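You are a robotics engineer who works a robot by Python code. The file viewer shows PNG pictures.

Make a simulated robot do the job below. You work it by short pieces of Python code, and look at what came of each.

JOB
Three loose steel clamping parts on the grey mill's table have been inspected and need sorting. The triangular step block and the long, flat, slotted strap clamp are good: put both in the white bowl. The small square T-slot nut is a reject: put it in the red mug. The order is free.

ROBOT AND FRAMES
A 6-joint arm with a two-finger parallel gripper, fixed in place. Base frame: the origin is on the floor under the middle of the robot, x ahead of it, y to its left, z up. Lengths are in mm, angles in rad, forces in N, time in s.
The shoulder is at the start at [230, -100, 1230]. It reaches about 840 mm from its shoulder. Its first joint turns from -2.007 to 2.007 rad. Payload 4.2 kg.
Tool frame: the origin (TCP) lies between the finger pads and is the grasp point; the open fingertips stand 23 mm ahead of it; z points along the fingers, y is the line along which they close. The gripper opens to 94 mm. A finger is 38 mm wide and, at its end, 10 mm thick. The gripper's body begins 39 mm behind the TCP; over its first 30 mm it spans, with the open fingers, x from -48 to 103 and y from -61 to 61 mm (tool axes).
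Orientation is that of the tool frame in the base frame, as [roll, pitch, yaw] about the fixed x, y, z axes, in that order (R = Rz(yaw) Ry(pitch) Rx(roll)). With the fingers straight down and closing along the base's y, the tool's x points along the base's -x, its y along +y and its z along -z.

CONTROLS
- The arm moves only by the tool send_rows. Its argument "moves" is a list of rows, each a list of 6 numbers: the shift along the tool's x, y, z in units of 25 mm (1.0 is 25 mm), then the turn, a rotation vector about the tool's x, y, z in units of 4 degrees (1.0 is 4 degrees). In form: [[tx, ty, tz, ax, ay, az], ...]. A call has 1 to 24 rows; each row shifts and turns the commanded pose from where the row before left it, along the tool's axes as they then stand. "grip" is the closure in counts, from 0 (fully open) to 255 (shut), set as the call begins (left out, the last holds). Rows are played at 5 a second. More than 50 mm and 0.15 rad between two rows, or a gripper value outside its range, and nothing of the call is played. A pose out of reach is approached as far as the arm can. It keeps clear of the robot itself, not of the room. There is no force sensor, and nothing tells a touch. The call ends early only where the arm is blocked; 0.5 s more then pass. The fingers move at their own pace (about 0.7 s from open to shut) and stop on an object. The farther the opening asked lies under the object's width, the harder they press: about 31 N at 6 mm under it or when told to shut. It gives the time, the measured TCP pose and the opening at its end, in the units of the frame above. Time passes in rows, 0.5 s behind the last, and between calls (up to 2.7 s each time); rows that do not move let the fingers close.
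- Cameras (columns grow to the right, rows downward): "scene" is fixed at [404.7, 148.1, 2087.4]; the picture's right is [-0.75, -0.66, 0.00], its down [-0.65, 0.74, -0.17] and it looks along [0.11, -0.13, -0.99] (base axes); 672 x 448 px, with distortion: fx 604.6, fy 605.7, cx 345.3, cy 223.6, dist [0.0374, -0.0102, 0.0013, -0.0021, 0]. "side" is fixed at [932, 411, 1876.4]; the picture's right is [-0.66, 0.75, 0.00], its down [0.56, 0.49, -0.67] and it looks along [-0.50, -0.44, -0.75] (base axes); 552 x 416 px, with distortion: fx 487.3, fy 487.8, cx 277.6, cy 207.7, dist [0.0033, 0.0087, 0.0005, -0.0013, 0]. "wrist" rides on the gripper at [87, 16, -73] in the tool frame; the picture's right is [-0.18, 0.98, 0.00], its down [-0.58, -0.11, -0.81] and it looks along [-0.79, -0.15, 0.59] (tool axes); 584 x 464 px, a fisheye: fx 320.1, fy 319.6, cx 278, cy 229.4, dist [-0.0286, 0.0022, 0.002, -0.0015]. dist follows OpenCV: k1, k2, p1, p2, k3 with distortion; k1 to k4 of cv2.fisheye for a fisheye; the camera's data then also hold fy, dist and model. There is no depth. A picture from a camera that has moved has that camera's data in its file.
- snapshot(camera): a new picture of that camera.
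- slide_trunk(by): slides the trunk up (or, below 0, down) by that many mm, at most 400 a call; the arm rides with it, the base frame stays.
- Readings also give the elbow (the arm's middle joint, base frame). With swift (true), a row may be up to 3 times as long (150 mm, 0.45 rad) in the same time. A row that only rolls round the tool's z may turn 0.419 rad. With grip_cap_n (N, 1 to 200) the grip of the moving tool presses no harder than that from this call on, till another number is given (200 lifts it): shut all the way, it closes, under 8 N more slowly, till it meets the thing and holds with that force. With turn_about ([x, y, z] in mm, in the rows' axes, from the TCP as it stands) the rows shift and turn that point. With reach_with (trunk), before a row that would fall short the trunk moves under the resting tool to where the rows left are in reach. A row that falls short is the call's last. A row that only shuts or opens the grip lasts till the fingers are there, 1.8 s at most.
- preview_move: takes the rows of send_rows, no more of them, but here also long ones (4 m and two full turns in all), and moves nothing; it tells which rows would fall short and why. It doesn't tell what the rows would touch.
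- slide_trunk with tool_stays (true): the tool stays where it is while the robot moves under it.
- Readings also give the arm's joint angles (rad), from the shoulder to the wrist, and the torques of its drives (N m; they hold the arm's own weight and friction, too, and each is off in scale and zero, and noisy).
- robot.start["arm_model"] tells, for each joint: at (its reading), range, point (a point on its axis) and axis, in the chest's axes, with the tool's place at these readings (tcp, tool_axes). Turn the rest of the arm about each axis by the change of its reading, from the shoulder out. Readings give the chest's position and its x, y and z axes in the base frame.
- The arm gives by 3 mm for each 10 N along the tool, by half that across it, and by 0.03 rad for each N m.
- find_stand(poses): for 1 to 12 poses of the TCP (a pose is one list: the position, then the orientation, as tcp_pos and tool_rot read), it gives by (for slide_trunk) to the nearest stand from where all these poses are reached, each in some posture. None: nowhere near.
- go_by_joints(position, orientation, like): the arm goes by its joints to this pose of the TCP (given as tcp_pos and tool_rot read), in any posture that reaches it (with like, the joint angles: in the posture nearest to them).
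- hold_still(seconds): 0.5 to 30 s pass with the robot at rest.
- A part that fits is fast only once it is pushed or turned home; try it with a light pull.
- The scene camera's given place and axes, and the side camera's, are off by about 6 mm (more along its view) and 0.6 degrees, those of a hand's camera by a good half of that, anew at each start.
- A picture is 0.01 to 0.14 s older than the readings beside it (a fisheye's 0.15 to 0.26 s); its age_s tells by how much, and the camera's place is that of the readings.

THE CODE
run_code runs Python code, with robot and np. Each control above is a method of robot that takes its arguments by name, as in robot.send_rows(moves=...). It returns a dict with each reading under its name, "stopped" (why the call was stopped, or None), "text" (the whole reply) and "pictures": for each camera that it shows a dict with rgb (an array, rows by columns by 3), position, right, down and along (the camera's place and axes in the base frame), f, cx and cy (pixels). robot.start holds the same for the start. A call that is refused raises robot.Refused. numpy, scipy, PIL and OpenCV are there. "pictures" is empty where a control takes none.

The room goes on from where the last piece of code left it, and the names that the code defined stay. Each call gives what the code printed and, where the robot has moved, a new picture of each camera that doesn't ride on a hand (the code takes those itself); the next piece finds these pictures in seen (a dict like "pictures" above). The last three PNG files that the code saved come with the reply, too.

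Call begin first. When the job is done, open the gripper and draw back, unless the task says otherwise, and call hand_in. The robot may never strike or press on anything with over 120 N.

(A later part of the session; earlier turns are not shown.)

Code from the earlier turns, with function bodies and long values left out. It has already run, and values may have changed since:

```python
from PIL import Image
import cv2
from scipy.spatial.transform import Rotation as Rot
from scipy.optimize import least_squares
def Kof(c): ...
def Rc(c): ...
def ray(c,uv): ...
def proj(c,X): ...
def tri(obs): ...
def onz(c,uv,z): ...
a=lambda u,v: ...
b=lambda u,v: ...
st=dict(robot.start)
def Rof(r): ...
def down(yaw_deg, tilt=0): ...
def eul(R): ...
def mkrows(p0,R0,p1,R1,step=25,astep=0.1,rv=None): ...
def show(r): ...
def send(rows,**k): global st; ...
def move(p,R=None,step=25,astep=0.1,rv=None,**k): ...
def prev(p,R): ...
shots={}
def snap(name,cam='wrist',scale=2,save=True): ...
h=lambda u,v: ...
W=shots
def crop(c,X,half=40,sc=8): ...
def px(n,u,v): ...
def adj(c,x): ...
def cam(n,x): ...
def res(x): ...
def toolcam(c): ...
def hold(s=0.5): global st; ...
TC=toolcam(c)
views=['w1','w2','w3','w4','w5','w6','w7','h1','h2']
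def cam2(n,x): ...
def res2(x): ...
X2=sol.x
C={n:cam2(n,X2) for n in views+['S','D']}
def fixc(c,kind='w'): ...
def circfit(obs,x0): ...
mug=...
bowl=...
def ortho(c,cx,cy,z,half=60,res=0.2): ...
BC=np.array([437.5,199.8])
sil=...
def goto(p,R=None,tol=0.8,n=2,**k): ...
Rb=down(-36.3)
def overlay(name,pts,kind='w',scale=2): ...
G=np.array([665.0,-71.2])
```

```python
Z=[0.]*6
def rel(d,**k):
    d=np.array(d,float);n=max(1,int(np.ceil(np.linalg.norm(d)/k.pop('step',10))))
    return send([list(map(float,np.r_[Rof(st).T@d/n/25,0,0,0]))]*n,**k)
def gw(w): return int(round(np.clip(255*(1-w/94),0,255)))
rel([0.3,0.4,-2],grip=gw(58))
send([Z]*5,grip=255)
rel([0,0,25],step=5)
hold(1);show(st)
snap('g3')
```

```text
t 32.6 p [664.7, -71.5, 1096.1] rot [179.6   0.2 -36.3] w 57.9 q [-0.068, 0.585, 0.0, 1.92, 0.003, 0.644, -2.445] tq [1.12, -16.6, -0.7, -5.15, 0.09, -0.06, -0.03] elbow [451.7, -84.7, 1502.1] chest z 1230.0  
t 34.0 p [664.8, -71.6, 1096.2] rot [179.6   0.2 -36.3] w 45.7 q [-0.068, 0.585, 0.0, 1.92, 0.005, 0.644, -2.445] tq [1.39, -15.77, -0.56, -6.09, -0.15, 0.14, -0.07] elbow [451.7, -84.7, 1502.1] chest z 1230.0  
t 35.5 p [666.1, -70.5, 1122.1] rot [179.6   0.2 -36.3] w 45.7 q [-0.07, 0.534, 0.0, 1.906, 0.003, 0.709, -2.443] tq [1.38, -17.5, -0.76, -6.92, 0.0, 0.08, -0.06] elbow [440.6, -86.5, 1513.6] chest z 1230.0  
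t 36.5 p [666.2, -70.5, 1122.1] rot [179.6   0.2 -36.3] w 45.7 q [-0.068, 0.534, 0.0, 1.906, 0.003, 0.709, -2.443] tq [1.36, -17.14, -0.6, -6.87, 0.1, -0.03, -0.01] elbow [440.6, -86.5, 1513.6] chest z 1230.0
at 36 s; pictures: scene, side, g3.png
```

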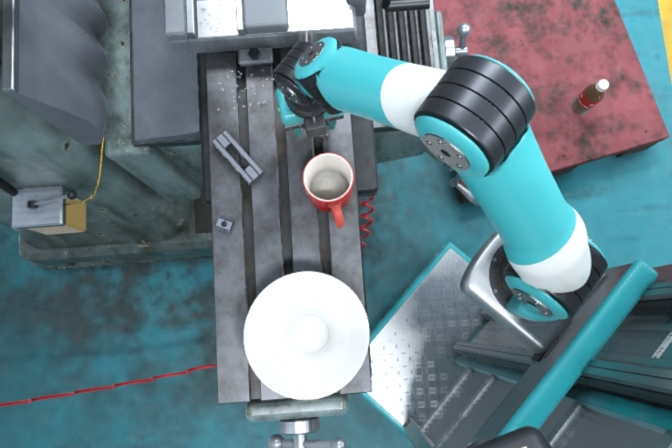

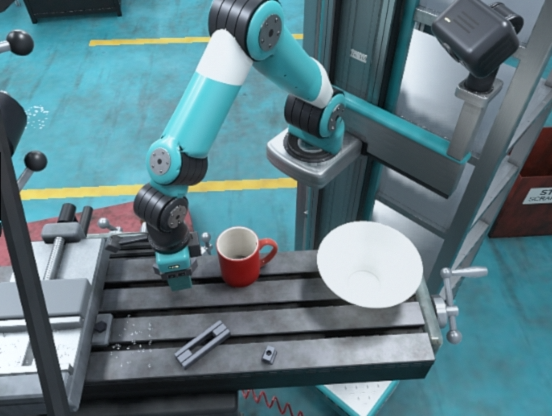

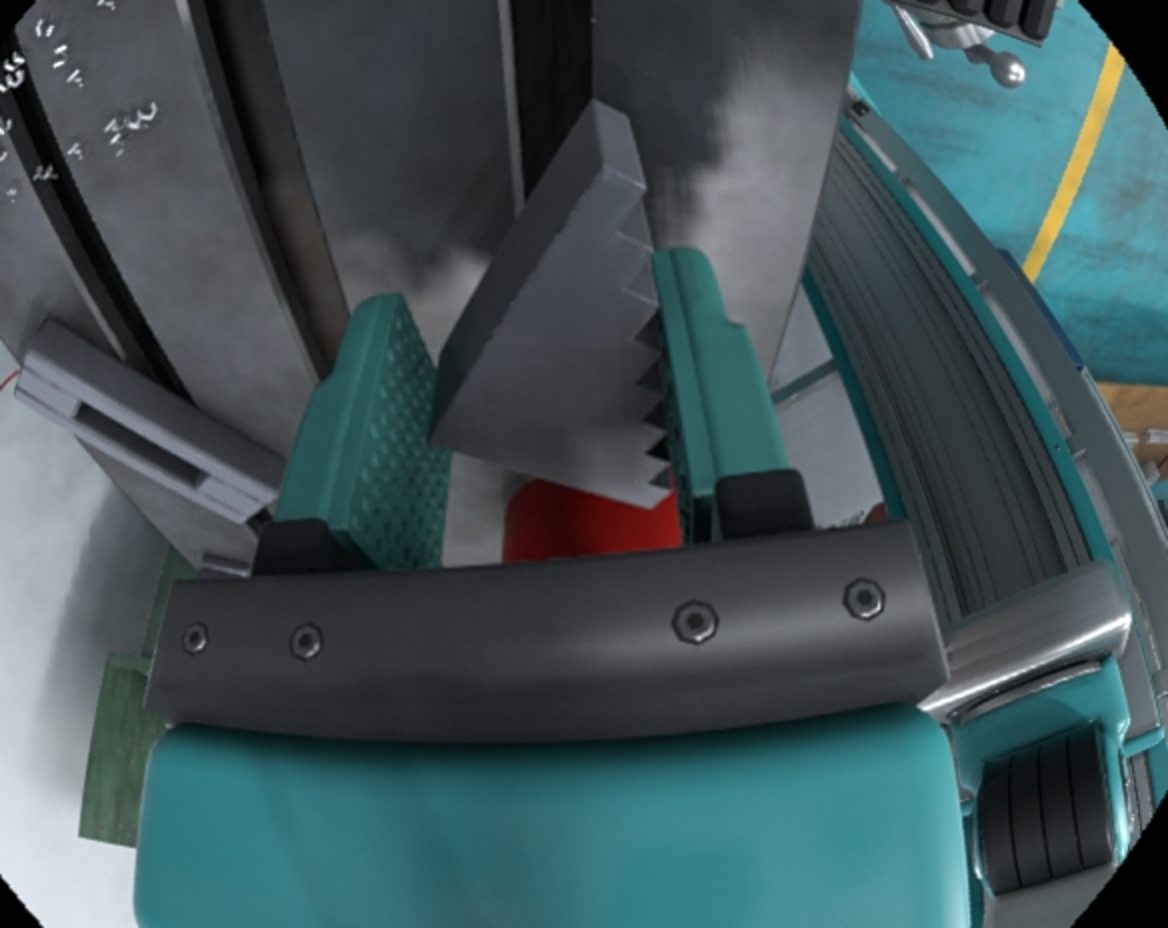

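```python
def tool_pt(uv,z):
    tc=adj(TC,X2[:6]);return onz(tc,h(*uv),z)
for uv in [(607,168),(647,187),(428,443),(653,510),(675,492)]: print(tool_pt(uv,3.2))
print(tool_pt((595,99),27.7))
move([668,-72,1225],Rb,step=15)
prev([437.5,199.8,1225],Rb)
move([437.5,199.8,1225],Rb,step=18)
hold();show(st)
snap('b1')
th=np.linspace(0,2*np.pi,36,endpoint=False)
def circ(c,r,z): return np.c_[c[0]+r*np.cos(th),c[1]+r*np.sin(th),np.full(len(th),z)]
overlay('b1',np.r_[circ(BC,95.8,1152.8),circ(BC,30,1076)])
```

```text
[46.4 18.   3.2]
[42.7 22.8  3.2]
[ -4.2 -23.2   3.2]
[-37.1  17.7   3.2]
[-30.7  22.9   3.2]
[46.9 17.9 27.7]
t 38.2 p [667.1, -73.2, 1222.8] rot [-179.8    0.2  -36.3] w 45.7 q [-0.058, 0.368, 0.0, 1.794, -0.007, 0.977, -2.445] tq [1.21, -15.83, -0.46, -7.83, 0.03, -0.07, -0.04] elbow [391.3, -89.6, 1542.4] chest z 1230.0  
every row is in reach
t 42.5 p [437.4, 199.0, 1226.0] rot [180.   -0.5 -36.3] w 45.7 q [-0.97, 0.18, 0.0, 2.063, 0.014, 0.901, -1.548] tq [1.56, -12.34, -0.67, -7.52, 0.06, -0.06, -0.01] elbow [282.9, -21.0, 1566.7] chest z 1230.0  
t 43.0 p [437.6, 198.8, 1226.1] rot [180.   -0.3 -36.3] w 45.7 q [-0.969, 0.18, 0.0, 2.063, 0.012, 0.899, -1.55] tq [1.19, -11.86, -0.72, -7.77, 0.12, -0.02, -0.02] elbow [282.9, -21.0, 1566.7] chest z 1230.0
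at 43 s; pictures: scene, side, b1.png
```

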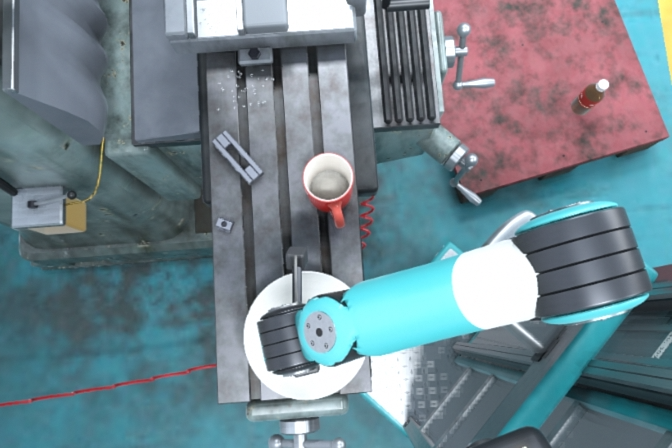

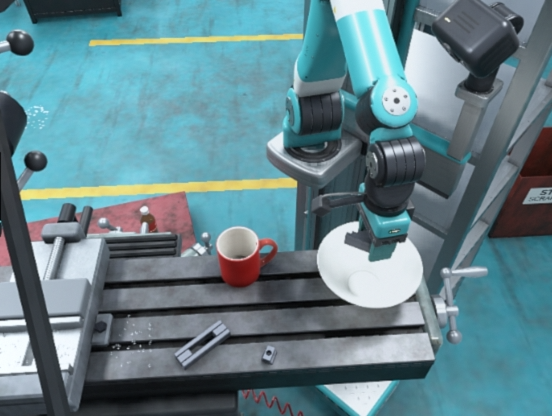

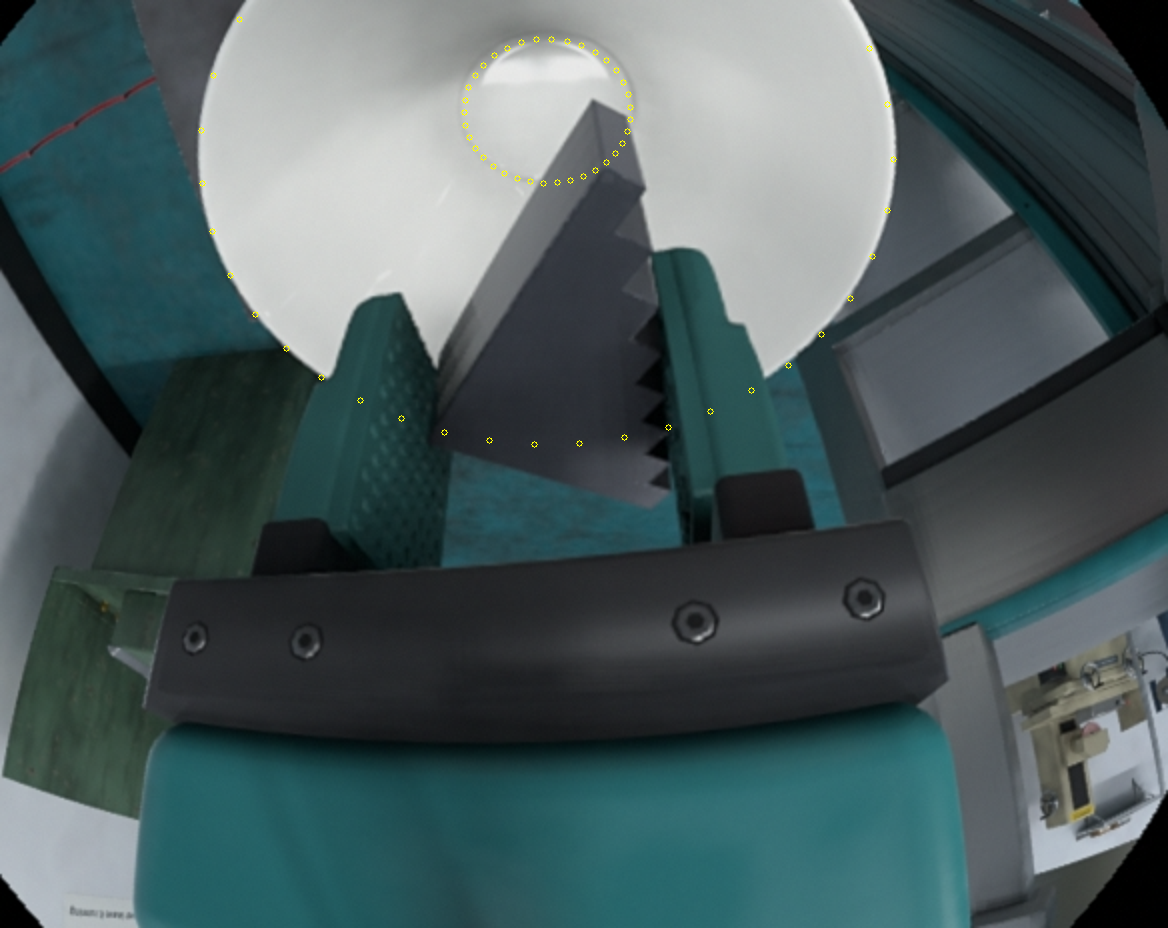

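```python
T=BC-(Rb@np.array([4.7,2.5,0]))[:2]
move([*T,1150],Rb,step=12);hold()
move([*T,1126],Rb,step=6);hold();show(st)
snap('b2');overlay('b2',np.r_[circ(BC,95.8,1152.8),circ(BC,30,1076)])
for i in range(3):
    rel([0,0,-2]);
hold();show(st);print(T)
snap('b3');overlay('b3',np.r_[circ(BC,95.8,1152.8),circ(BC,30,1076)])
```

```text
t 44.9 p [432.3, 204.1, 1148.7] rot [-179.7    0.1  -36.3] w 45.7 q [-0.979, 0.326, 0.0, 2.157, -0.002, 0.654, -1.529] tq [1.22, -12.61, -0.54, -6.47, 0.09, -0.06, -0.01] elbow [311.3, 20.8, 1547.8] chest z 1230.0  
t 46.6 p [439.2, 205.2, 1126.7] rot [-179.9    0.1  -36.3] w 45.7 q [-0.97, 0.386, 0.0, 2.164, -0.002, 0.588, -1.538] tq [0.89, -14.61, -0.84, -5.77, 0.13, -0.08, 0.02] elbow [323.4, 35.3, 1540.0] chest z 1230.0  
t 47.1 p [439.2, 205.1, 1126.4] rot [-179.9    0.1  -36.3] w 45.7 q [-0.97, 0.386, 0.0, 2.166, -0.002, 0.588, -1.538] tq [1.14, -14.04, -0.68, -6.02, 0.1, 0.0, -0.01] elbow [322.3, 36.6, 1539.9] chest z 1230.0  
t 47.5 p [438.5, 205.4, 1123.6] rot [-179.9    0.1  -36.3] w 45.7 q [-0.97, 0.389, 0.0, 2.166, -0.002, 0.585, -1.538] tq [1.16, -13.84, -0.7, -6.07, 0.09, -0.05, -0.02] elbow [322.3, 36.6, 1539.9] chest z 1230.0  
t 48.2 p [437.6, 204.5, 1123.7] rot [-179.9   -0.1  -36.2] w 45.7 q [-0.972, 0.391, 0.0, 2.168, 0.0, 0.579, -1.538] tq [1.11, -12.7, -0.73, -5.78, 0.38, 0.11, 0.01] elbow [323.5, 38.3, 1538.3] chest z 1230.1  
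t 48.7 p [437.8, 206.6, 1122.4] rot [180.   -0.1 -36.3] w 45.7 q [-0.976, 0.396, 0.0, 2.166, 0.003, 0.579, -1.534] tq [1.69, -12.18, -0.88, -5.32, 0.59, 0.18, 0.03] elbow [326.4, 39.5, 1536.7] chest z 1230.1  
t 49.2 p [437.8, 206.7, 1122.4] rot [180.   -0.1 -36.3] w 45.7 q [-0.976, 0.396, 0.0, 2.166, 0.003, 0.579, -1.534] tq [2.16, -12.53, -0.56, -4.84, 0.49, 0.09, -0.06] elbow [326.4, 39.5, 1536.7] chest z 1230.1  
[435.2 204.6]
at 49 s; pictures: scene, side, b2.png, b3.png
```

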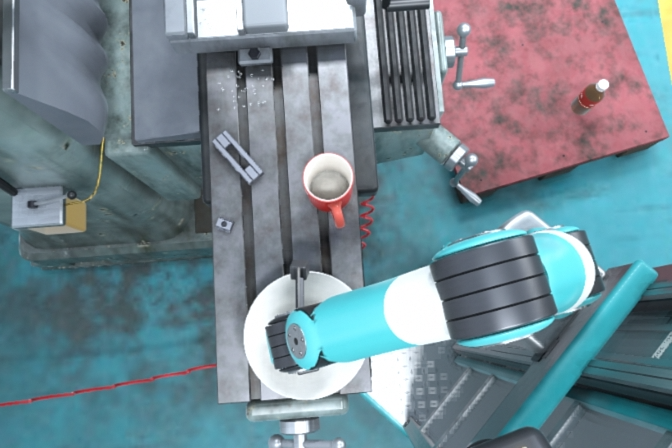

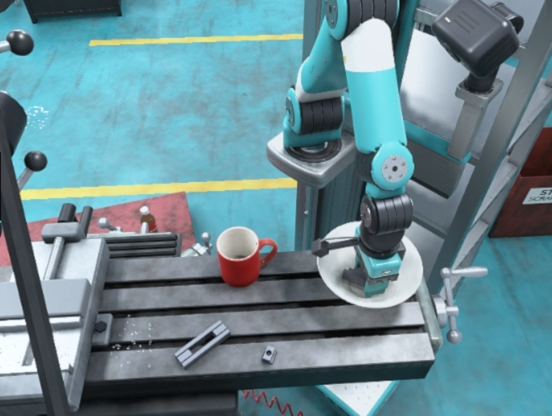

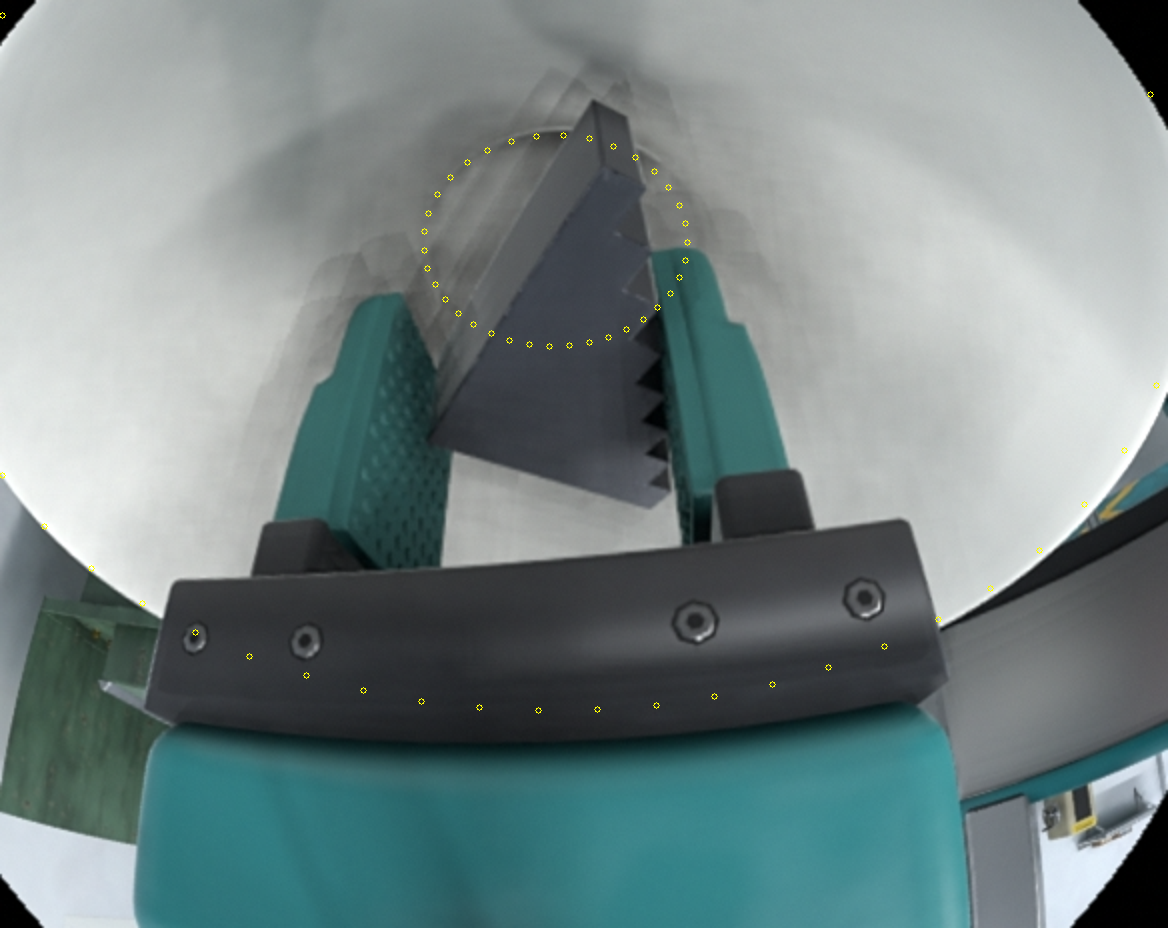

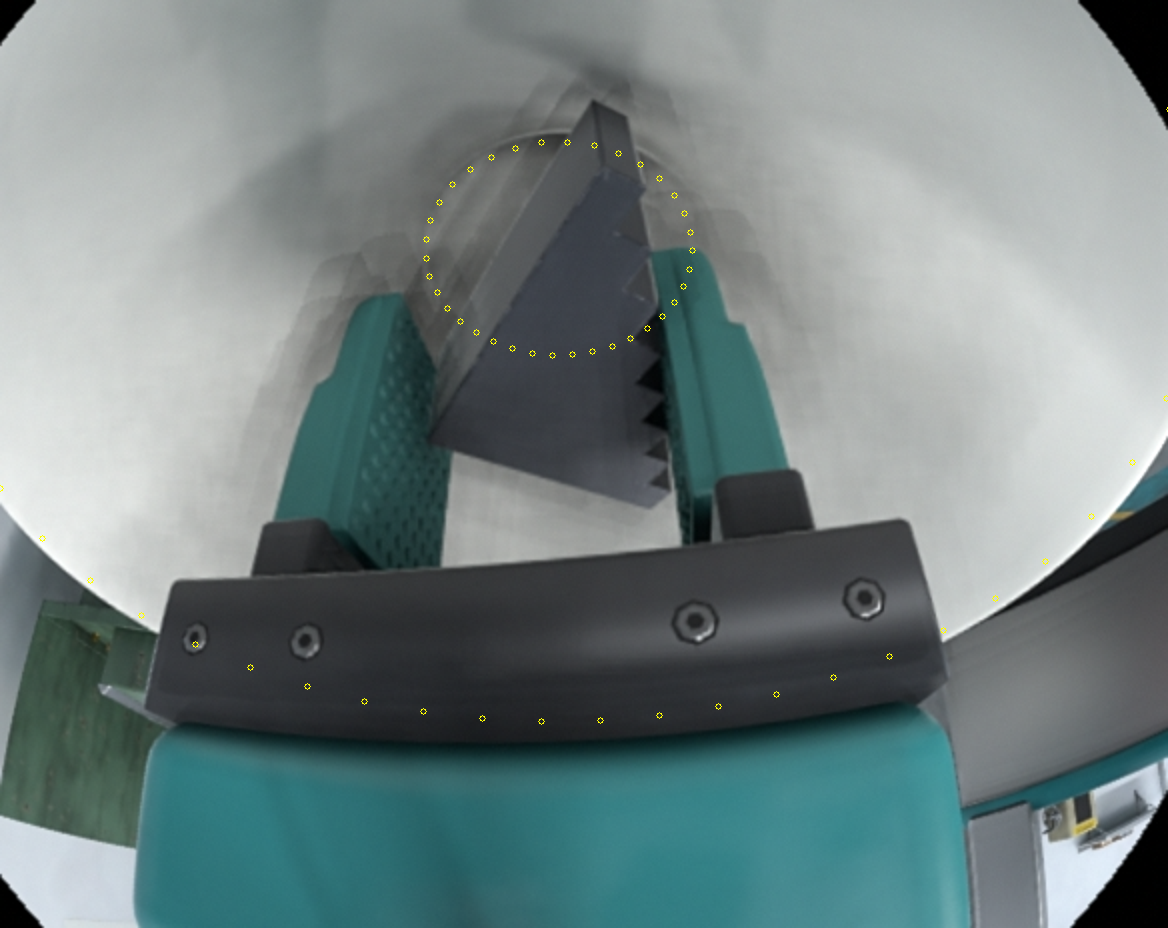

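```python
rel([-3,-3,0]);hold();show(st)
send([Z]*3,grip=gw(49))
send([Z]*3,grip=gw(53))
snap('b4');overlay('b4',np.r_[circ(BC,95.8,1152.8),circ(BC,30,1076)])
```

```text
t 49.6 p [434.7, 204.4, 1121.4] rot [-179.8   -0.1  -36.2] w 45.7 q [-0.977, 0.391, 0.0, 2.176, 0.0, 0.571, -1.532] tq [2.15, -12.95, -0.75, -4.86, 0.47, 0.31, -0.01] elbow [324.9, 37.4, 1540.0] chest z 1230.0  
t 50.1 p [434.8, 204.4, 1121.4] rot [-179.8   -0.1  -36.2] w 45.7 q [-0.977, 0.391, 0.0, 2.176, 0.0, 0.571, -1.532] tq [2.01, -12.69, -0.61, -5.0, 0.52, 0.29, -0.01] elbow [324.9, 37.4, 1540.0] chest z 1230.0  
t 51.4 p [435.8, 203.0, 1120.8] rot [179.7  -0.2 -36.4] w 50.1 q [-0.977, 0.396, 0.0, 2.169, 0.003, 0.581, -1.532] tq [1.31, -11.69, -0.74, -4.65, 0.13, 0.14, -0.05] elbow [322.0, 40.3, 1542.9] chest z 1230.1  
t 52.2 p [435.5, 202.6, 1120.4] rot [179.7  -0.2 -36.4] w 52.7 q [-0.977, 0.396, 0.0, 2.171, 0.003, 0.579, -1.532] tq [1.34, -13.24, -0.74, -5.51, 0.08, 0.06, -0.06] elbow [322.0, 40.3, 1542.9] chest z 1230.0
at 52 s; pictures: scene, side, b4.png
```

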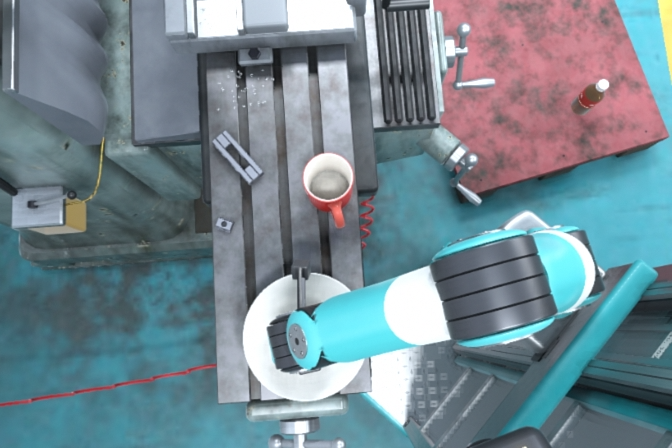

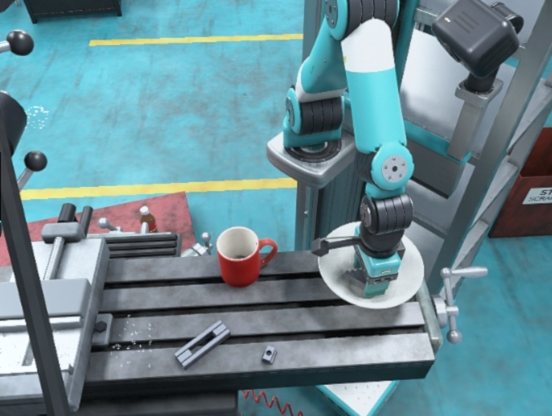

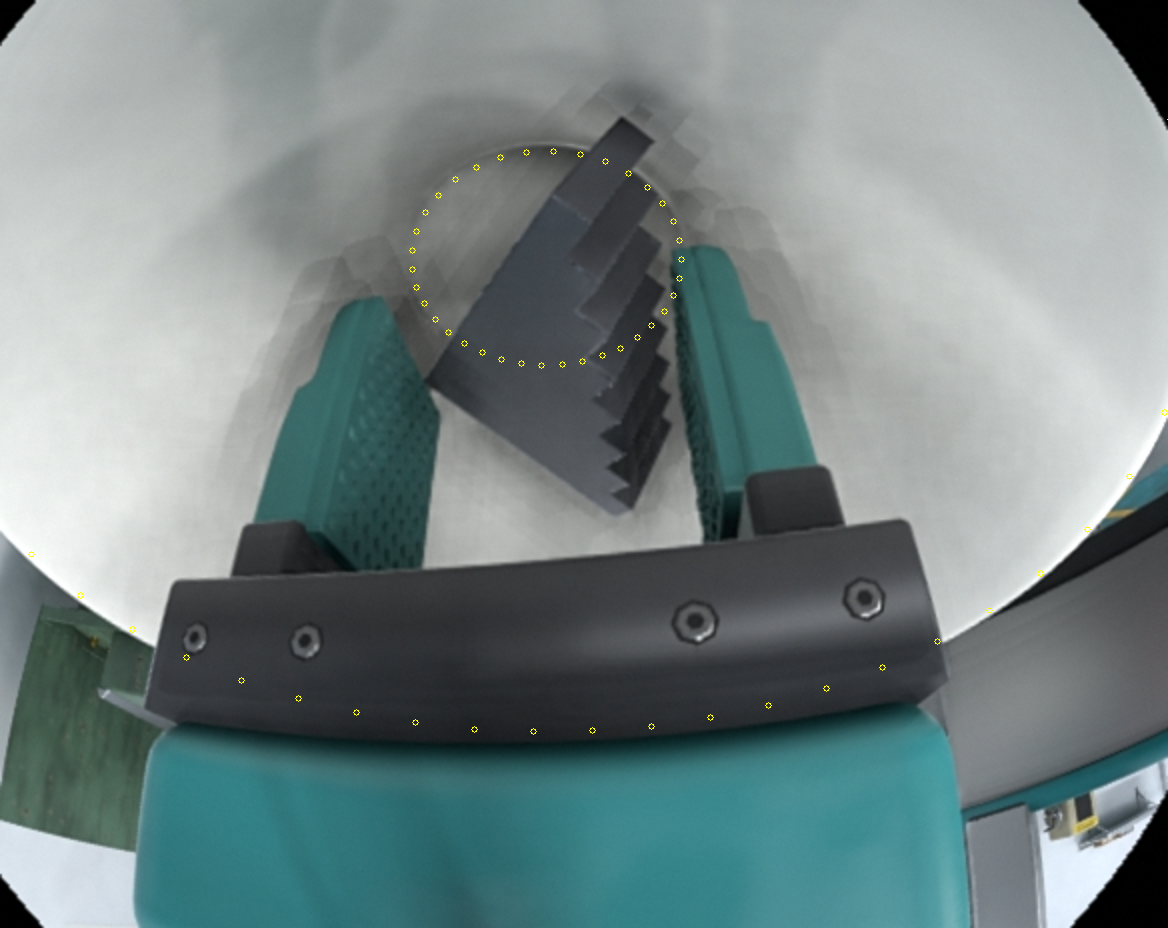

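```python
rel([0,0,20],step=5)
move([437,202,1185],Rb,step=12);hold();snap('b5')
move([450,190,1235],Rb,step=15,grip=0)
move([520,150,1240],down(240),step=20,astep=0.12)
hold();snap('b6')
move([727,57,1200],down(172.7),step=20,astep=0.12)
hold();show(st)
```

```text
t 53.3 p [436.3, 202.9, 1139.2] rot [179.7  -0.2 -36.4] w 52.7 q [-0.977, 0.353, 0.0, 2.159, 0.003, 0.635, -1.532] tq [1.05, -12.25, -0.69, -5.91, 0.1, 0.01, -0.05] elbow [318.2, 30.5, 1545.4] chest z 1230.0  
t 54.5 p [439.2, 202.0, 1186.9] rot [179.9   0.2 -36.3] w 52.7 q [-0.965, 0.253, 0.0, 2.112, -0.007, 0.778, -1.538] tq [1.35, -11.34, -0.53, -6.55, 0.06, 0.07, -0.05] elbow [298.4, 2.5, 1559.2] chest z 1230.0  
t 56.1 p [448.5, 190.5, 1235.2] rot [-179.8    0.3  -36.3] w 93.4 q [-0.922, 0.164, 0.0, 2.053, -0.007, 0.923, -1.581] tq [0.7, -10.24, -0.67, -7.34, 0.16, -0.03, 0.04] elbow [283.8, -26.5, 1570.8] chest z 1230.0  
t 59.1 p [517.9, 150.0, 1240.0] rot [-179.6   -0.1 -119.9] w 93.4 q [-0.719, 0.206, 0.0, 1.977, 0.012, 0.958, -0.339] tq [1.2, -11.54, -0.7, -6.96, 0.19, -0.1, -0.04] elbow [313.4, -28.4, 1561.6] chest z 1230.1  
t 62.5 p [726.7, 54.3, 1197.7] rot [179.9  -0.5 172.6] w 93.4 q [-0.297, 0.616, 0.0, 1.461, -0.012, 1.07, 0.436] tq [0.45, -18.24, -0.76, -7.3, 0.13, -0.08, -0.05] elbow [451.6, -34.0, 1495.7] chest z 1230.0  
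t 63.0 p [726.5, 54.5, 1197.5] rot [179.9  -0.3 172.7] w 93.4 q [-0.297, 0.614, 0.0, 1.463, -0.01, 1.068, 0.433] tq [1.12, -18.76, -0.52, -7.22, 0.1, 0.0, -0.05] elbow [451.1, -33.3, 1497.2] chest z 1230.0
at 63 s; pictures: scene, side, b5.png, b6.png
```

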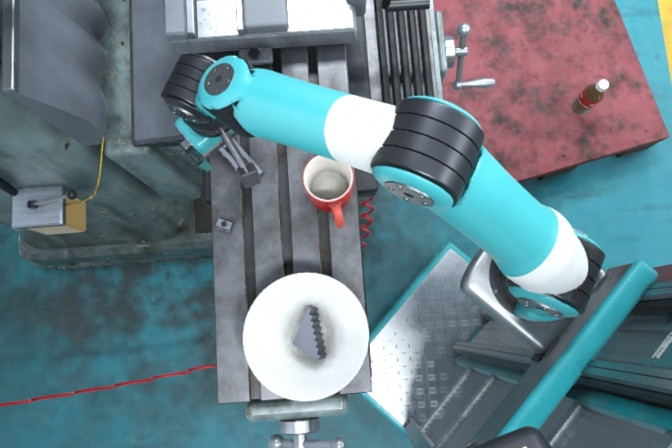

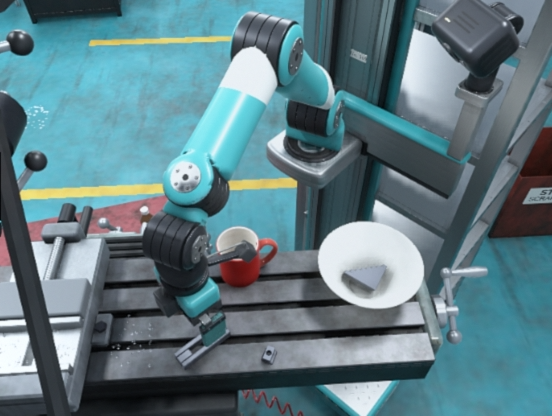

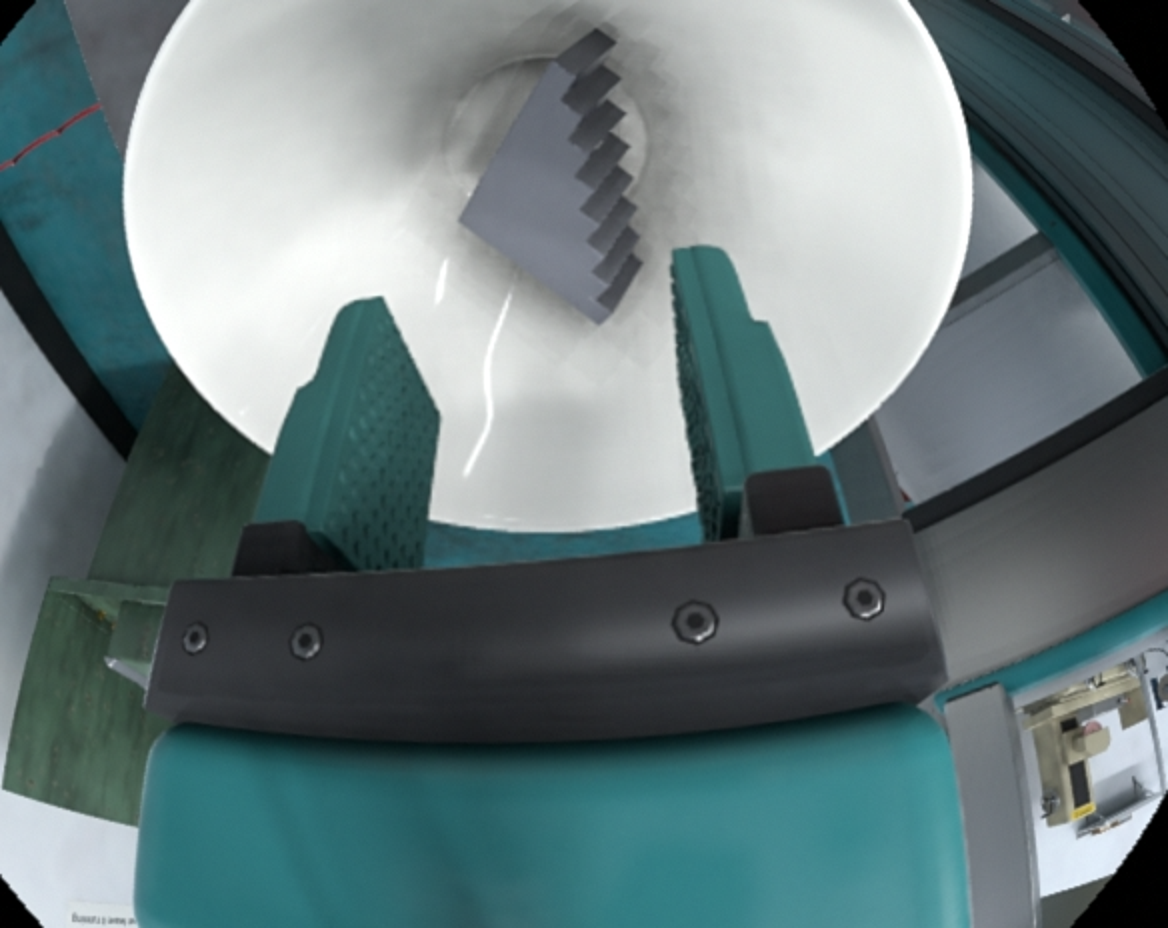

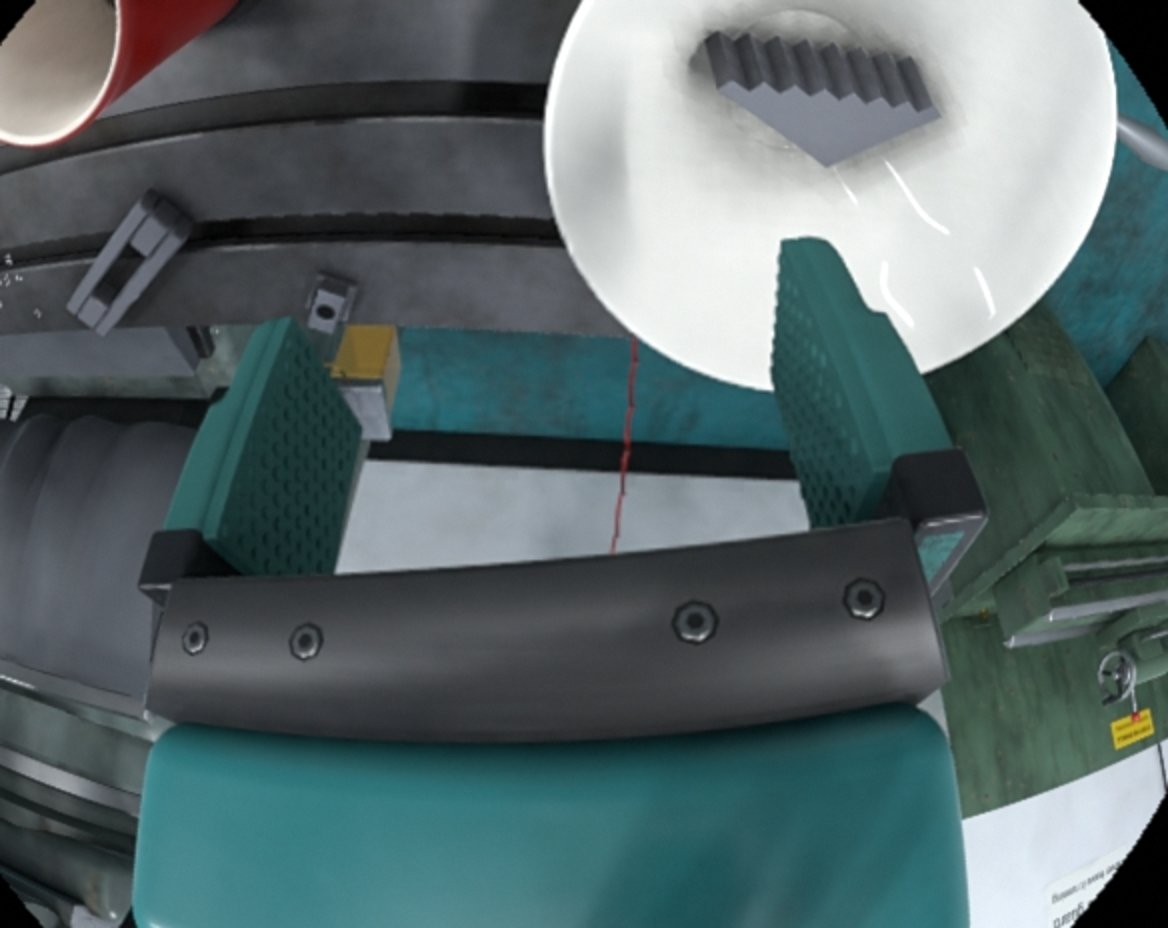

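```python
C['b5']=fixc(W['b5']);C['b6']=fixc(W['b6']);C['b4']=fixc(W['b4'])
C['S']=fixc(seen['scene'],'S');C['D']=fixc(seen['side'],'D')
blk={}
for k,o in {'R':[('b5',459,221),('b6',828,167),('b4',428,382)],'Atop':[('b5',554,63),('b6',719,91),('b4',553,197)],'Btop':[('b5',598,325),('b6',941,116),('b4',620,517)],'A2bot':[('b5',616,42),('b6',720,31),('b4',654,141)],'B2bot':[('b5',643,262),('b6',913,58),('b4',672,423)]}.items():
    blk[k],e=tri([(C[n],h(u,v)) for n,u,v in o]);print(k,blk[k],e)
bw=circfit([('b5',123,200),('b5',165,360),('b5',550,533),('b5',900,385),('b5',973,190),('b5',910,0),('b5',190,0),('b6',544,140),('b6',620,320),('b6',765,389),('b6',1000,333),('b6',1117,120),('b6',580,10)],[437,200,1153,96]);print(bw)
SC=np.array([727.0,57.2]);Rs=down(172.7)
move([*SC,1130],Rs,step=12,grip=gw(65));hold();show(st)
snap('s1');overlay('s1',[[702.2,60.4,1084.6],[752.9,53.7,1084],[774.8,50.4,1085]])
```

```text
R [ 446.7  228.4 1096.3] [0.5 0.8 0.4]
Atop [ 465.3  168.2 1118. ] [0.6 1.2 1. ]
Btop [ 400.   217.7 1116.3] [0.7 0.6 1.2]
A2bot [ 453.5  158.  1098.1] [0.2 1.5 1.2]
B2bot [ 395.   202.8 1095.4] [0.7 1.6 1. ]
(array([ 437.9,  200.1, 1154.9,   93.9]), array([-0.5,  2.3, -1.1, -0.3,  0.5,  1.1, -0.2, -0.2, -0.9, -0.6,  0.6, -0.2, -0.5]))
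t 64.5 p [727.7, 56.9, 1131.0] rot [179.8   0.3 172.2] w 64.8 q [-0.307, 0.707, 0.0, 1.534, -0.002, 0.894, 0.443] tq [0.92, -19.37, -0.41, -7.17, 0.08, -0.08, 0.02] elbow [473.6, -20.3, 1471.9] chest z 1230.0  
t 65.0 p [727.7, 57.0, 1131.3] rot [179.8   0.5 172.2] w 64.8 q [-0.307, 0.705, 0.0, 1.534, -0.002, 0.894, 0.443] tq [1.07, -19.59, -0.52, -6.7, 0.07, 0.01, -0.02] elbow [472.7, -25.9, 1473.9] chest z 1230.0
at 65 s; pictures: scene, side, s1.png
```

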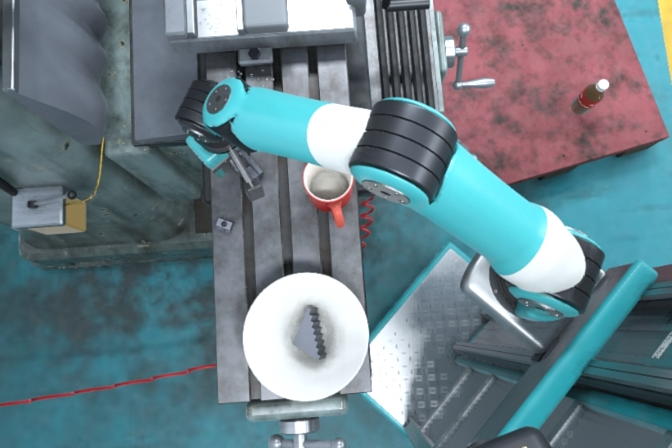

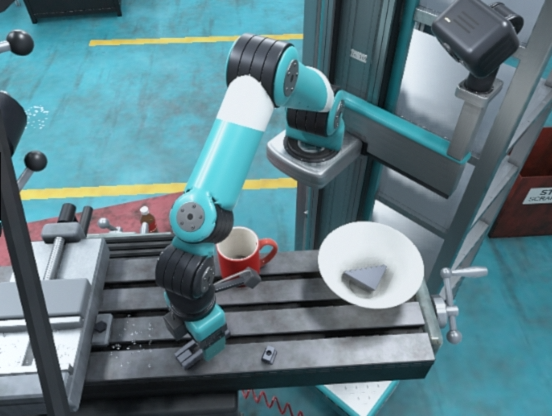

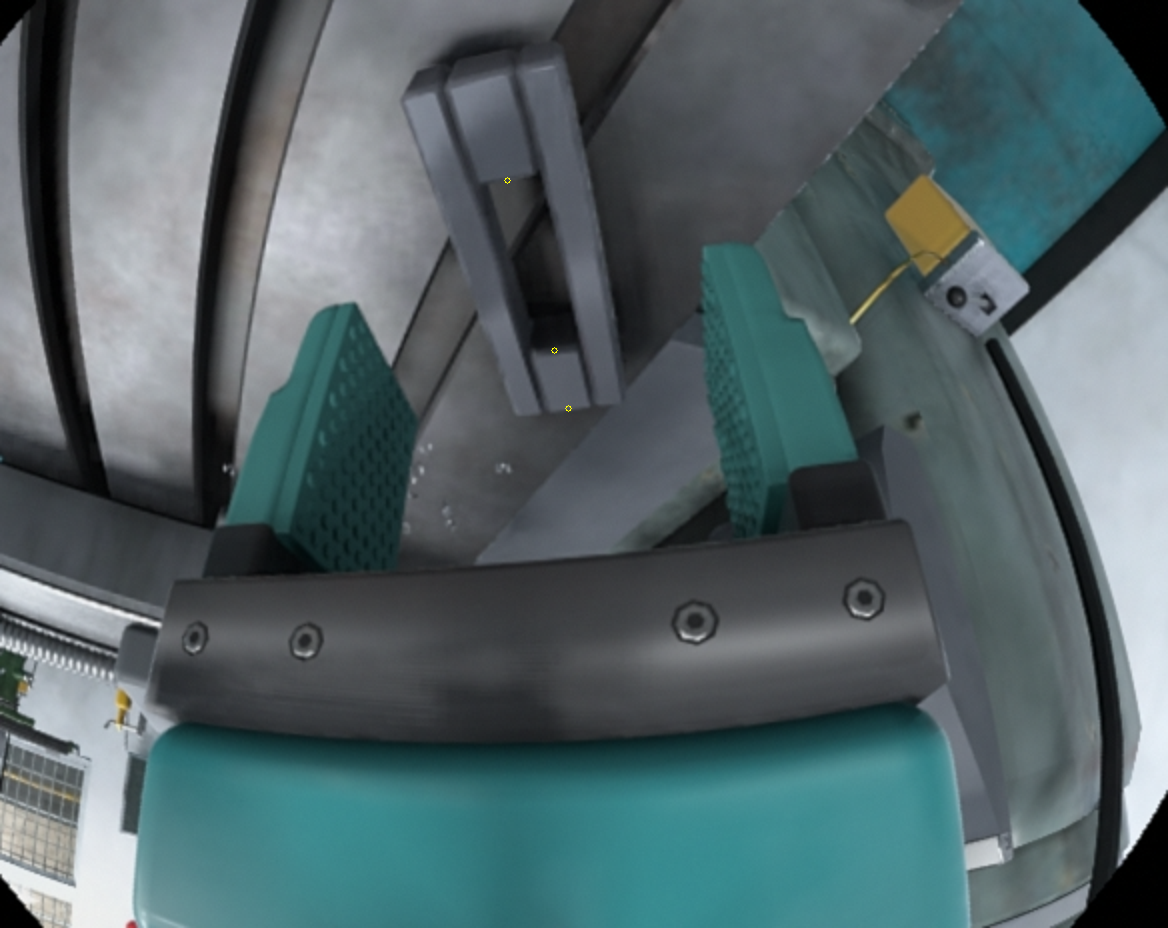

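```python
move([*SC,1104],Rs,step=7);hold();show(st)
rel([0,0,1095.3-st['tcp_pos'][2]],step=4);hold();show(st)
snap('s2');overlay('s2',[[702.2,60.4,1084.6],[752.9,53.7,1084],[774.8,50.4,1085]])
```

```text
t 66.2 p [726.4, 59.1, 1103.7] rot [-179.9    0.2  172.7] w 64.8 q [-0.311, 0.75, 0.0, 1.548, 0.003, 0.843, 0.435] tq [1.3, -19.28, -0.8, -6.58, 0.05, -0.07, -0.02] elbow [481.4, -19.3, 1461.7] chest z 1230.0  
t 66.7 p [726.4, 59.1, 1103.4] rot [-179.9    0.2  172.7] w 64.8 q [-0.311, 0.752, 0.0, 1.548, 0.003, 0.841, 0.435] tq [1.3, -19.58, -0.66, -6.81, 0.07, 0.03, 0.01] elbow [481.4, -19.3, 1461.7] chest z 1230.0  
t 67.5 p [726.8, 59.1, 1096.1] rot [-179.9    0.1  172.7] w 64.8 q [-0.311, 0.766, 0.0, 1.546, 0.003, 0.827, 0.435] tq [0.79, -19.54, -0.75, -6.4, 0.08, -0.11, 0.01] elbow [484.4, -20.8, 1456.5] chest z 1230.0  
t 68.0 p [726.7, 59.1, 1096.1] rot [-179.9    0.2  172.7] w 64.8 q [-0.311, 0.766, 0.0, 1.548, 0.003, 0.827, 0.435] tq [1.14, -19.77, -0.76, -6.66, 0.08, 0.01, -0.02] elbow [484.4, -20.8, 1456.5] chest z 1230.0
at 68 s; pictures: scene, side, s2.png
```

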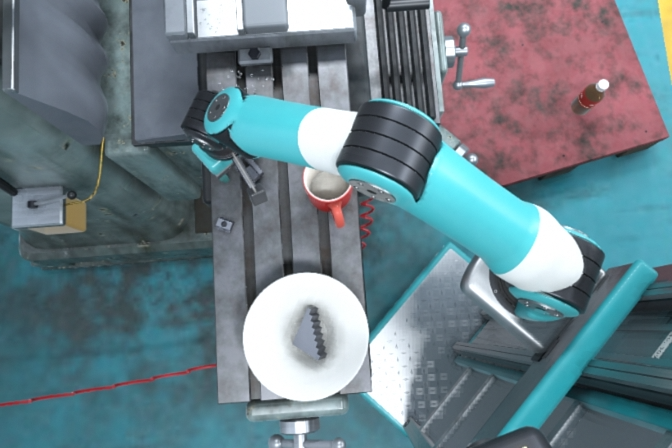

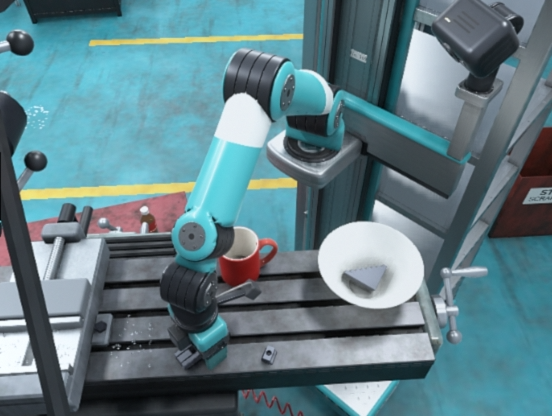

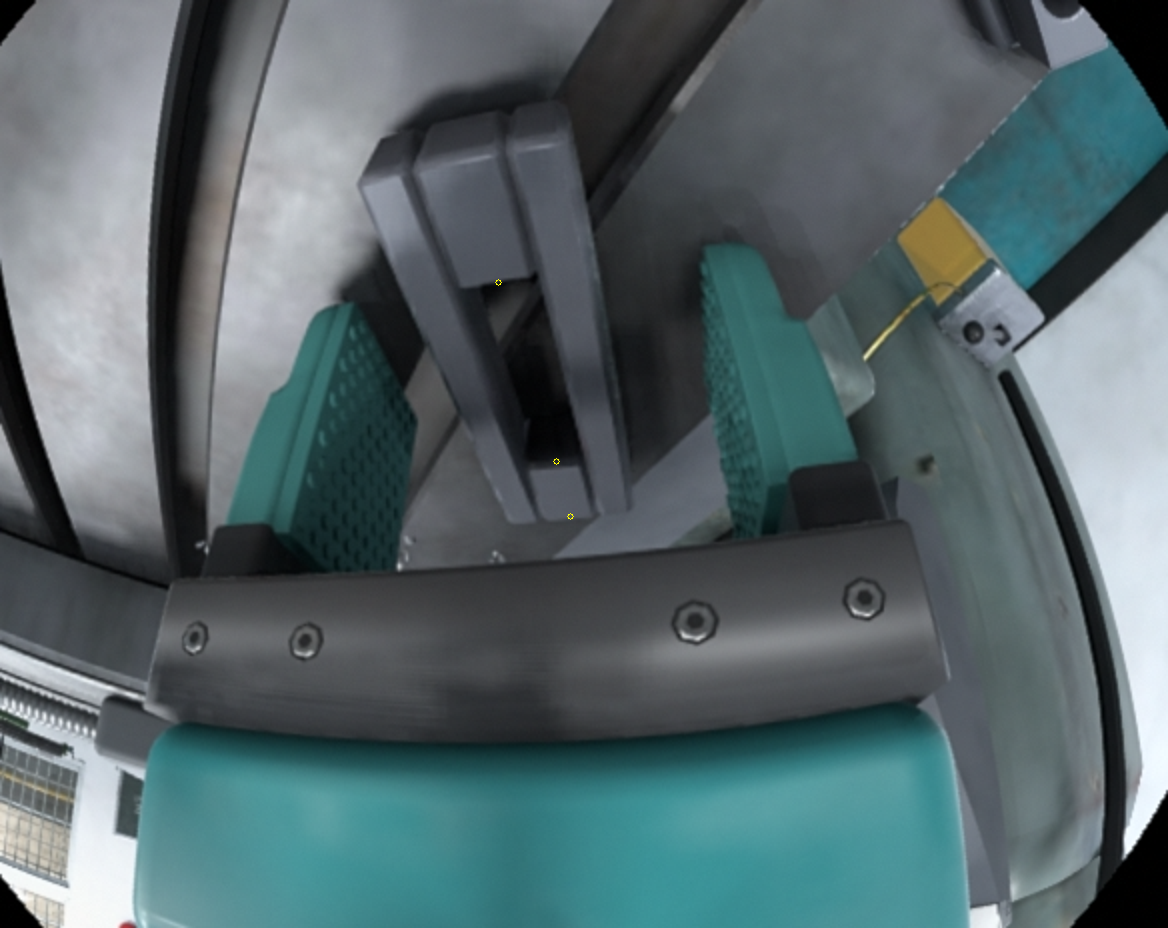

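```python
rel([0,-1.8,-1.5],grip=gw(42))
send([Z]*5,grip=255);zs=st['tcp_pos'][2]
rel([0,0,25],step=5)
hold(1);show(st)
snap('s3')
```

```text
t 68.7 p [726.6, 57.0, 1094.7] rot [-179.9    0.1  172.7] w 41.7 q [-0.307, 0.766, 0.0, 1.555, 0.003, 0.822, 0.431] tq [1.29, -19.86, -0.48, -6.71, 0.08, 0.06, -0.01] elbow [484.3, -20.9, 1455.9] chest z 1230.0  
t 70.1 p [726.7, 57.0, 1094.8] rot [-179.9    0.1  172.7] w 31.7 q [-0.305, 0.766, 0.0, 1.553, 0.003, 0.822, 0.431] tq [0.92, -19.52, -0.65, -6.18, 0.29, -0.34, -0.08] elbow [484.3, -20.9, 1455.9] chest z 1230.0  
t 71.6 p [725.4, 57.3, 1119.5] rot [-179.9    0.2  172.7] w 32.4 q [-0.309, 0.721, 0.0, 1.548, 0.003, 0.871, 0.433] tq [1.07, -18.69, -0.44, -6.88, 0.11, 0.08, -0.04] elbow [476.9, -23.3, 1471.0] chest z 1230.0  
t 72.6 p [725.9, 57.3, 1119.2] rot [-179.9    0.1  172.7] w 0.0 q [-0.309, 0.723, 0.0, 1.546, 0.003, 0.873, 0.433] tq [1.06, -19.15, -0.72, -6.69, 0.05, 0.02, -0.01] elbow [476.1, -22.0, 1467.8] chest z 1230.0
at 73 s; pictures: scene, side, s3.png
```

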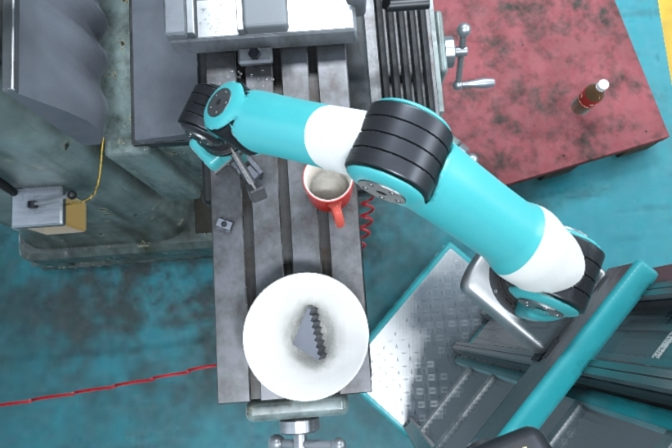

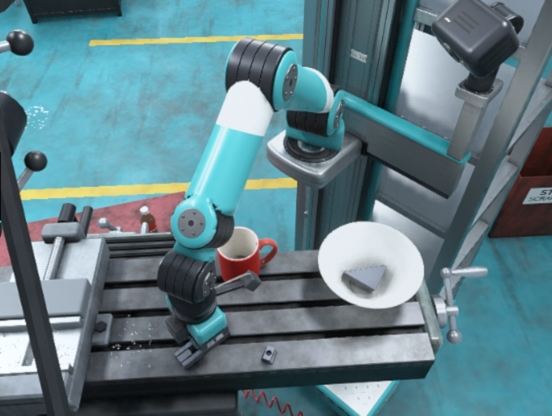

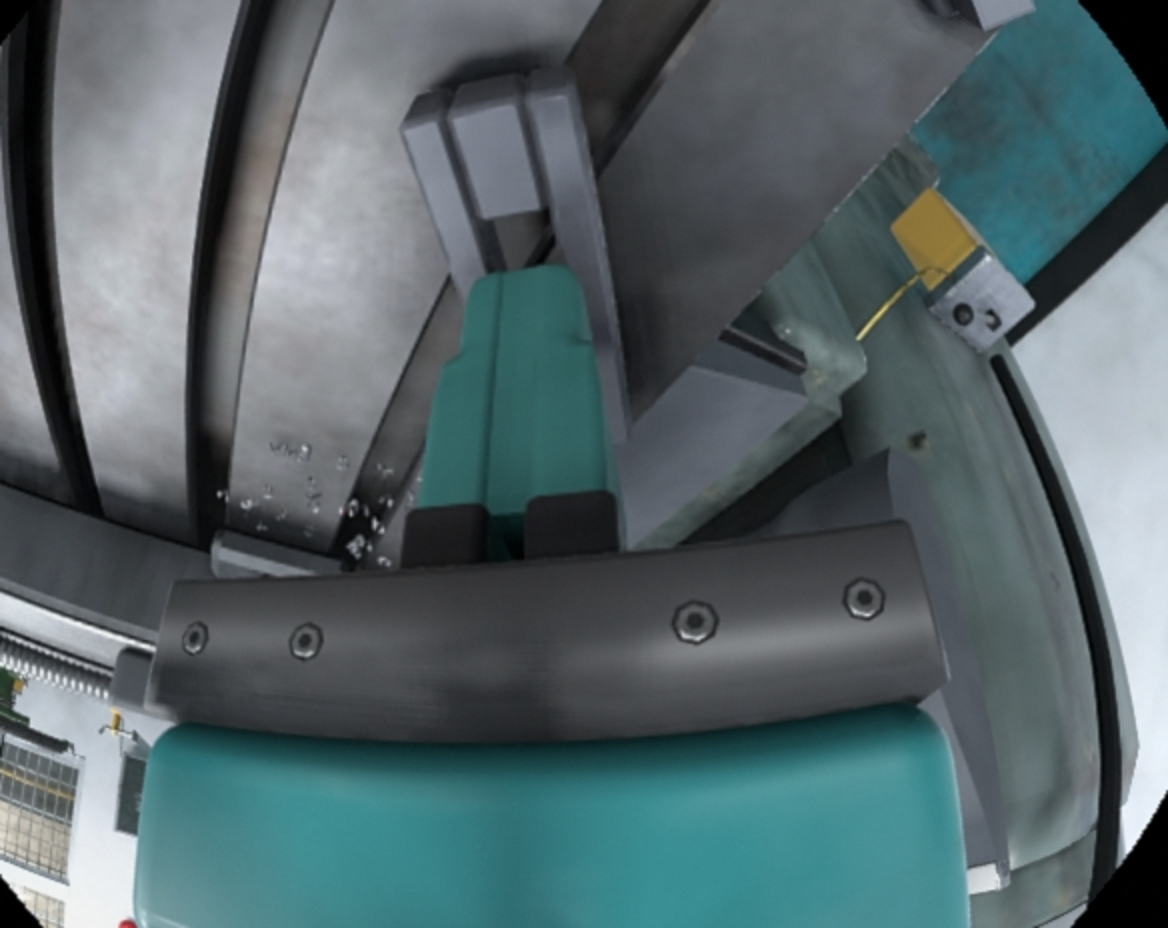

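```python
send([Z]*4,grip=gw(70));hold();show(st)
snap('s4');overlay('s4',[[702.2,60.4,1084.6],[752.9,53.7,1084],[774.8,50.4,1085]])
C['s4']=fixc(W['s4']);C['s1']=fixc(W['s1'])
Image.fromarray(np.hstack([ortho(C['s1'],725,57,1085),ortho(C['s4'],725,57,1085)])).save('a.png')
move([727,100,1135],Rs,step=10);hold();snap('s5');C['s5']=fixc(W['s5'])
```

```text
t 74.0 p [724.5, 57.4, 1119.3] rot [-179.9    0.1  172.7] w 70.0 q [-0.309, 0.724, 0.0, 1.546, 0.003, 0.873, 0.433] tq [1.26, -19.63, -0.72, -6.69, 0.06, 0.01, 0.0] elbow [476.1, -22.0, 1467.8] chest z 1230.0  
t 74.5 p [724.5, 57.4, 1119.3] rot [-179.9    0.1  172.7] w 70.0 q [-0.309, 0.724, 0.0, 1.546, 0.003, 0.873, 0.433] tq [1.28, -19.25, -0.82, -6.68, 0.06, -0.01, 0.0] elbow [476.1, -22.0, 1467.8] chest z 1230.0  
t 75.9 p [729.9, 99.3, 1135.6] rot [179.8  -0.3 172.7] w 70.0 q [-0.375, 0.747, 0.0, 1.442, -0.009, 0.956, 0.51] tq [1.49, -19.99, -0.4, -7.16, -0.03, -0.06, 0.0] elbow [477.7, -1.6, 1461.9] chest z 1230.0
at 76 s; pictures: scene, side, s4.png, a.png, s5.png
```

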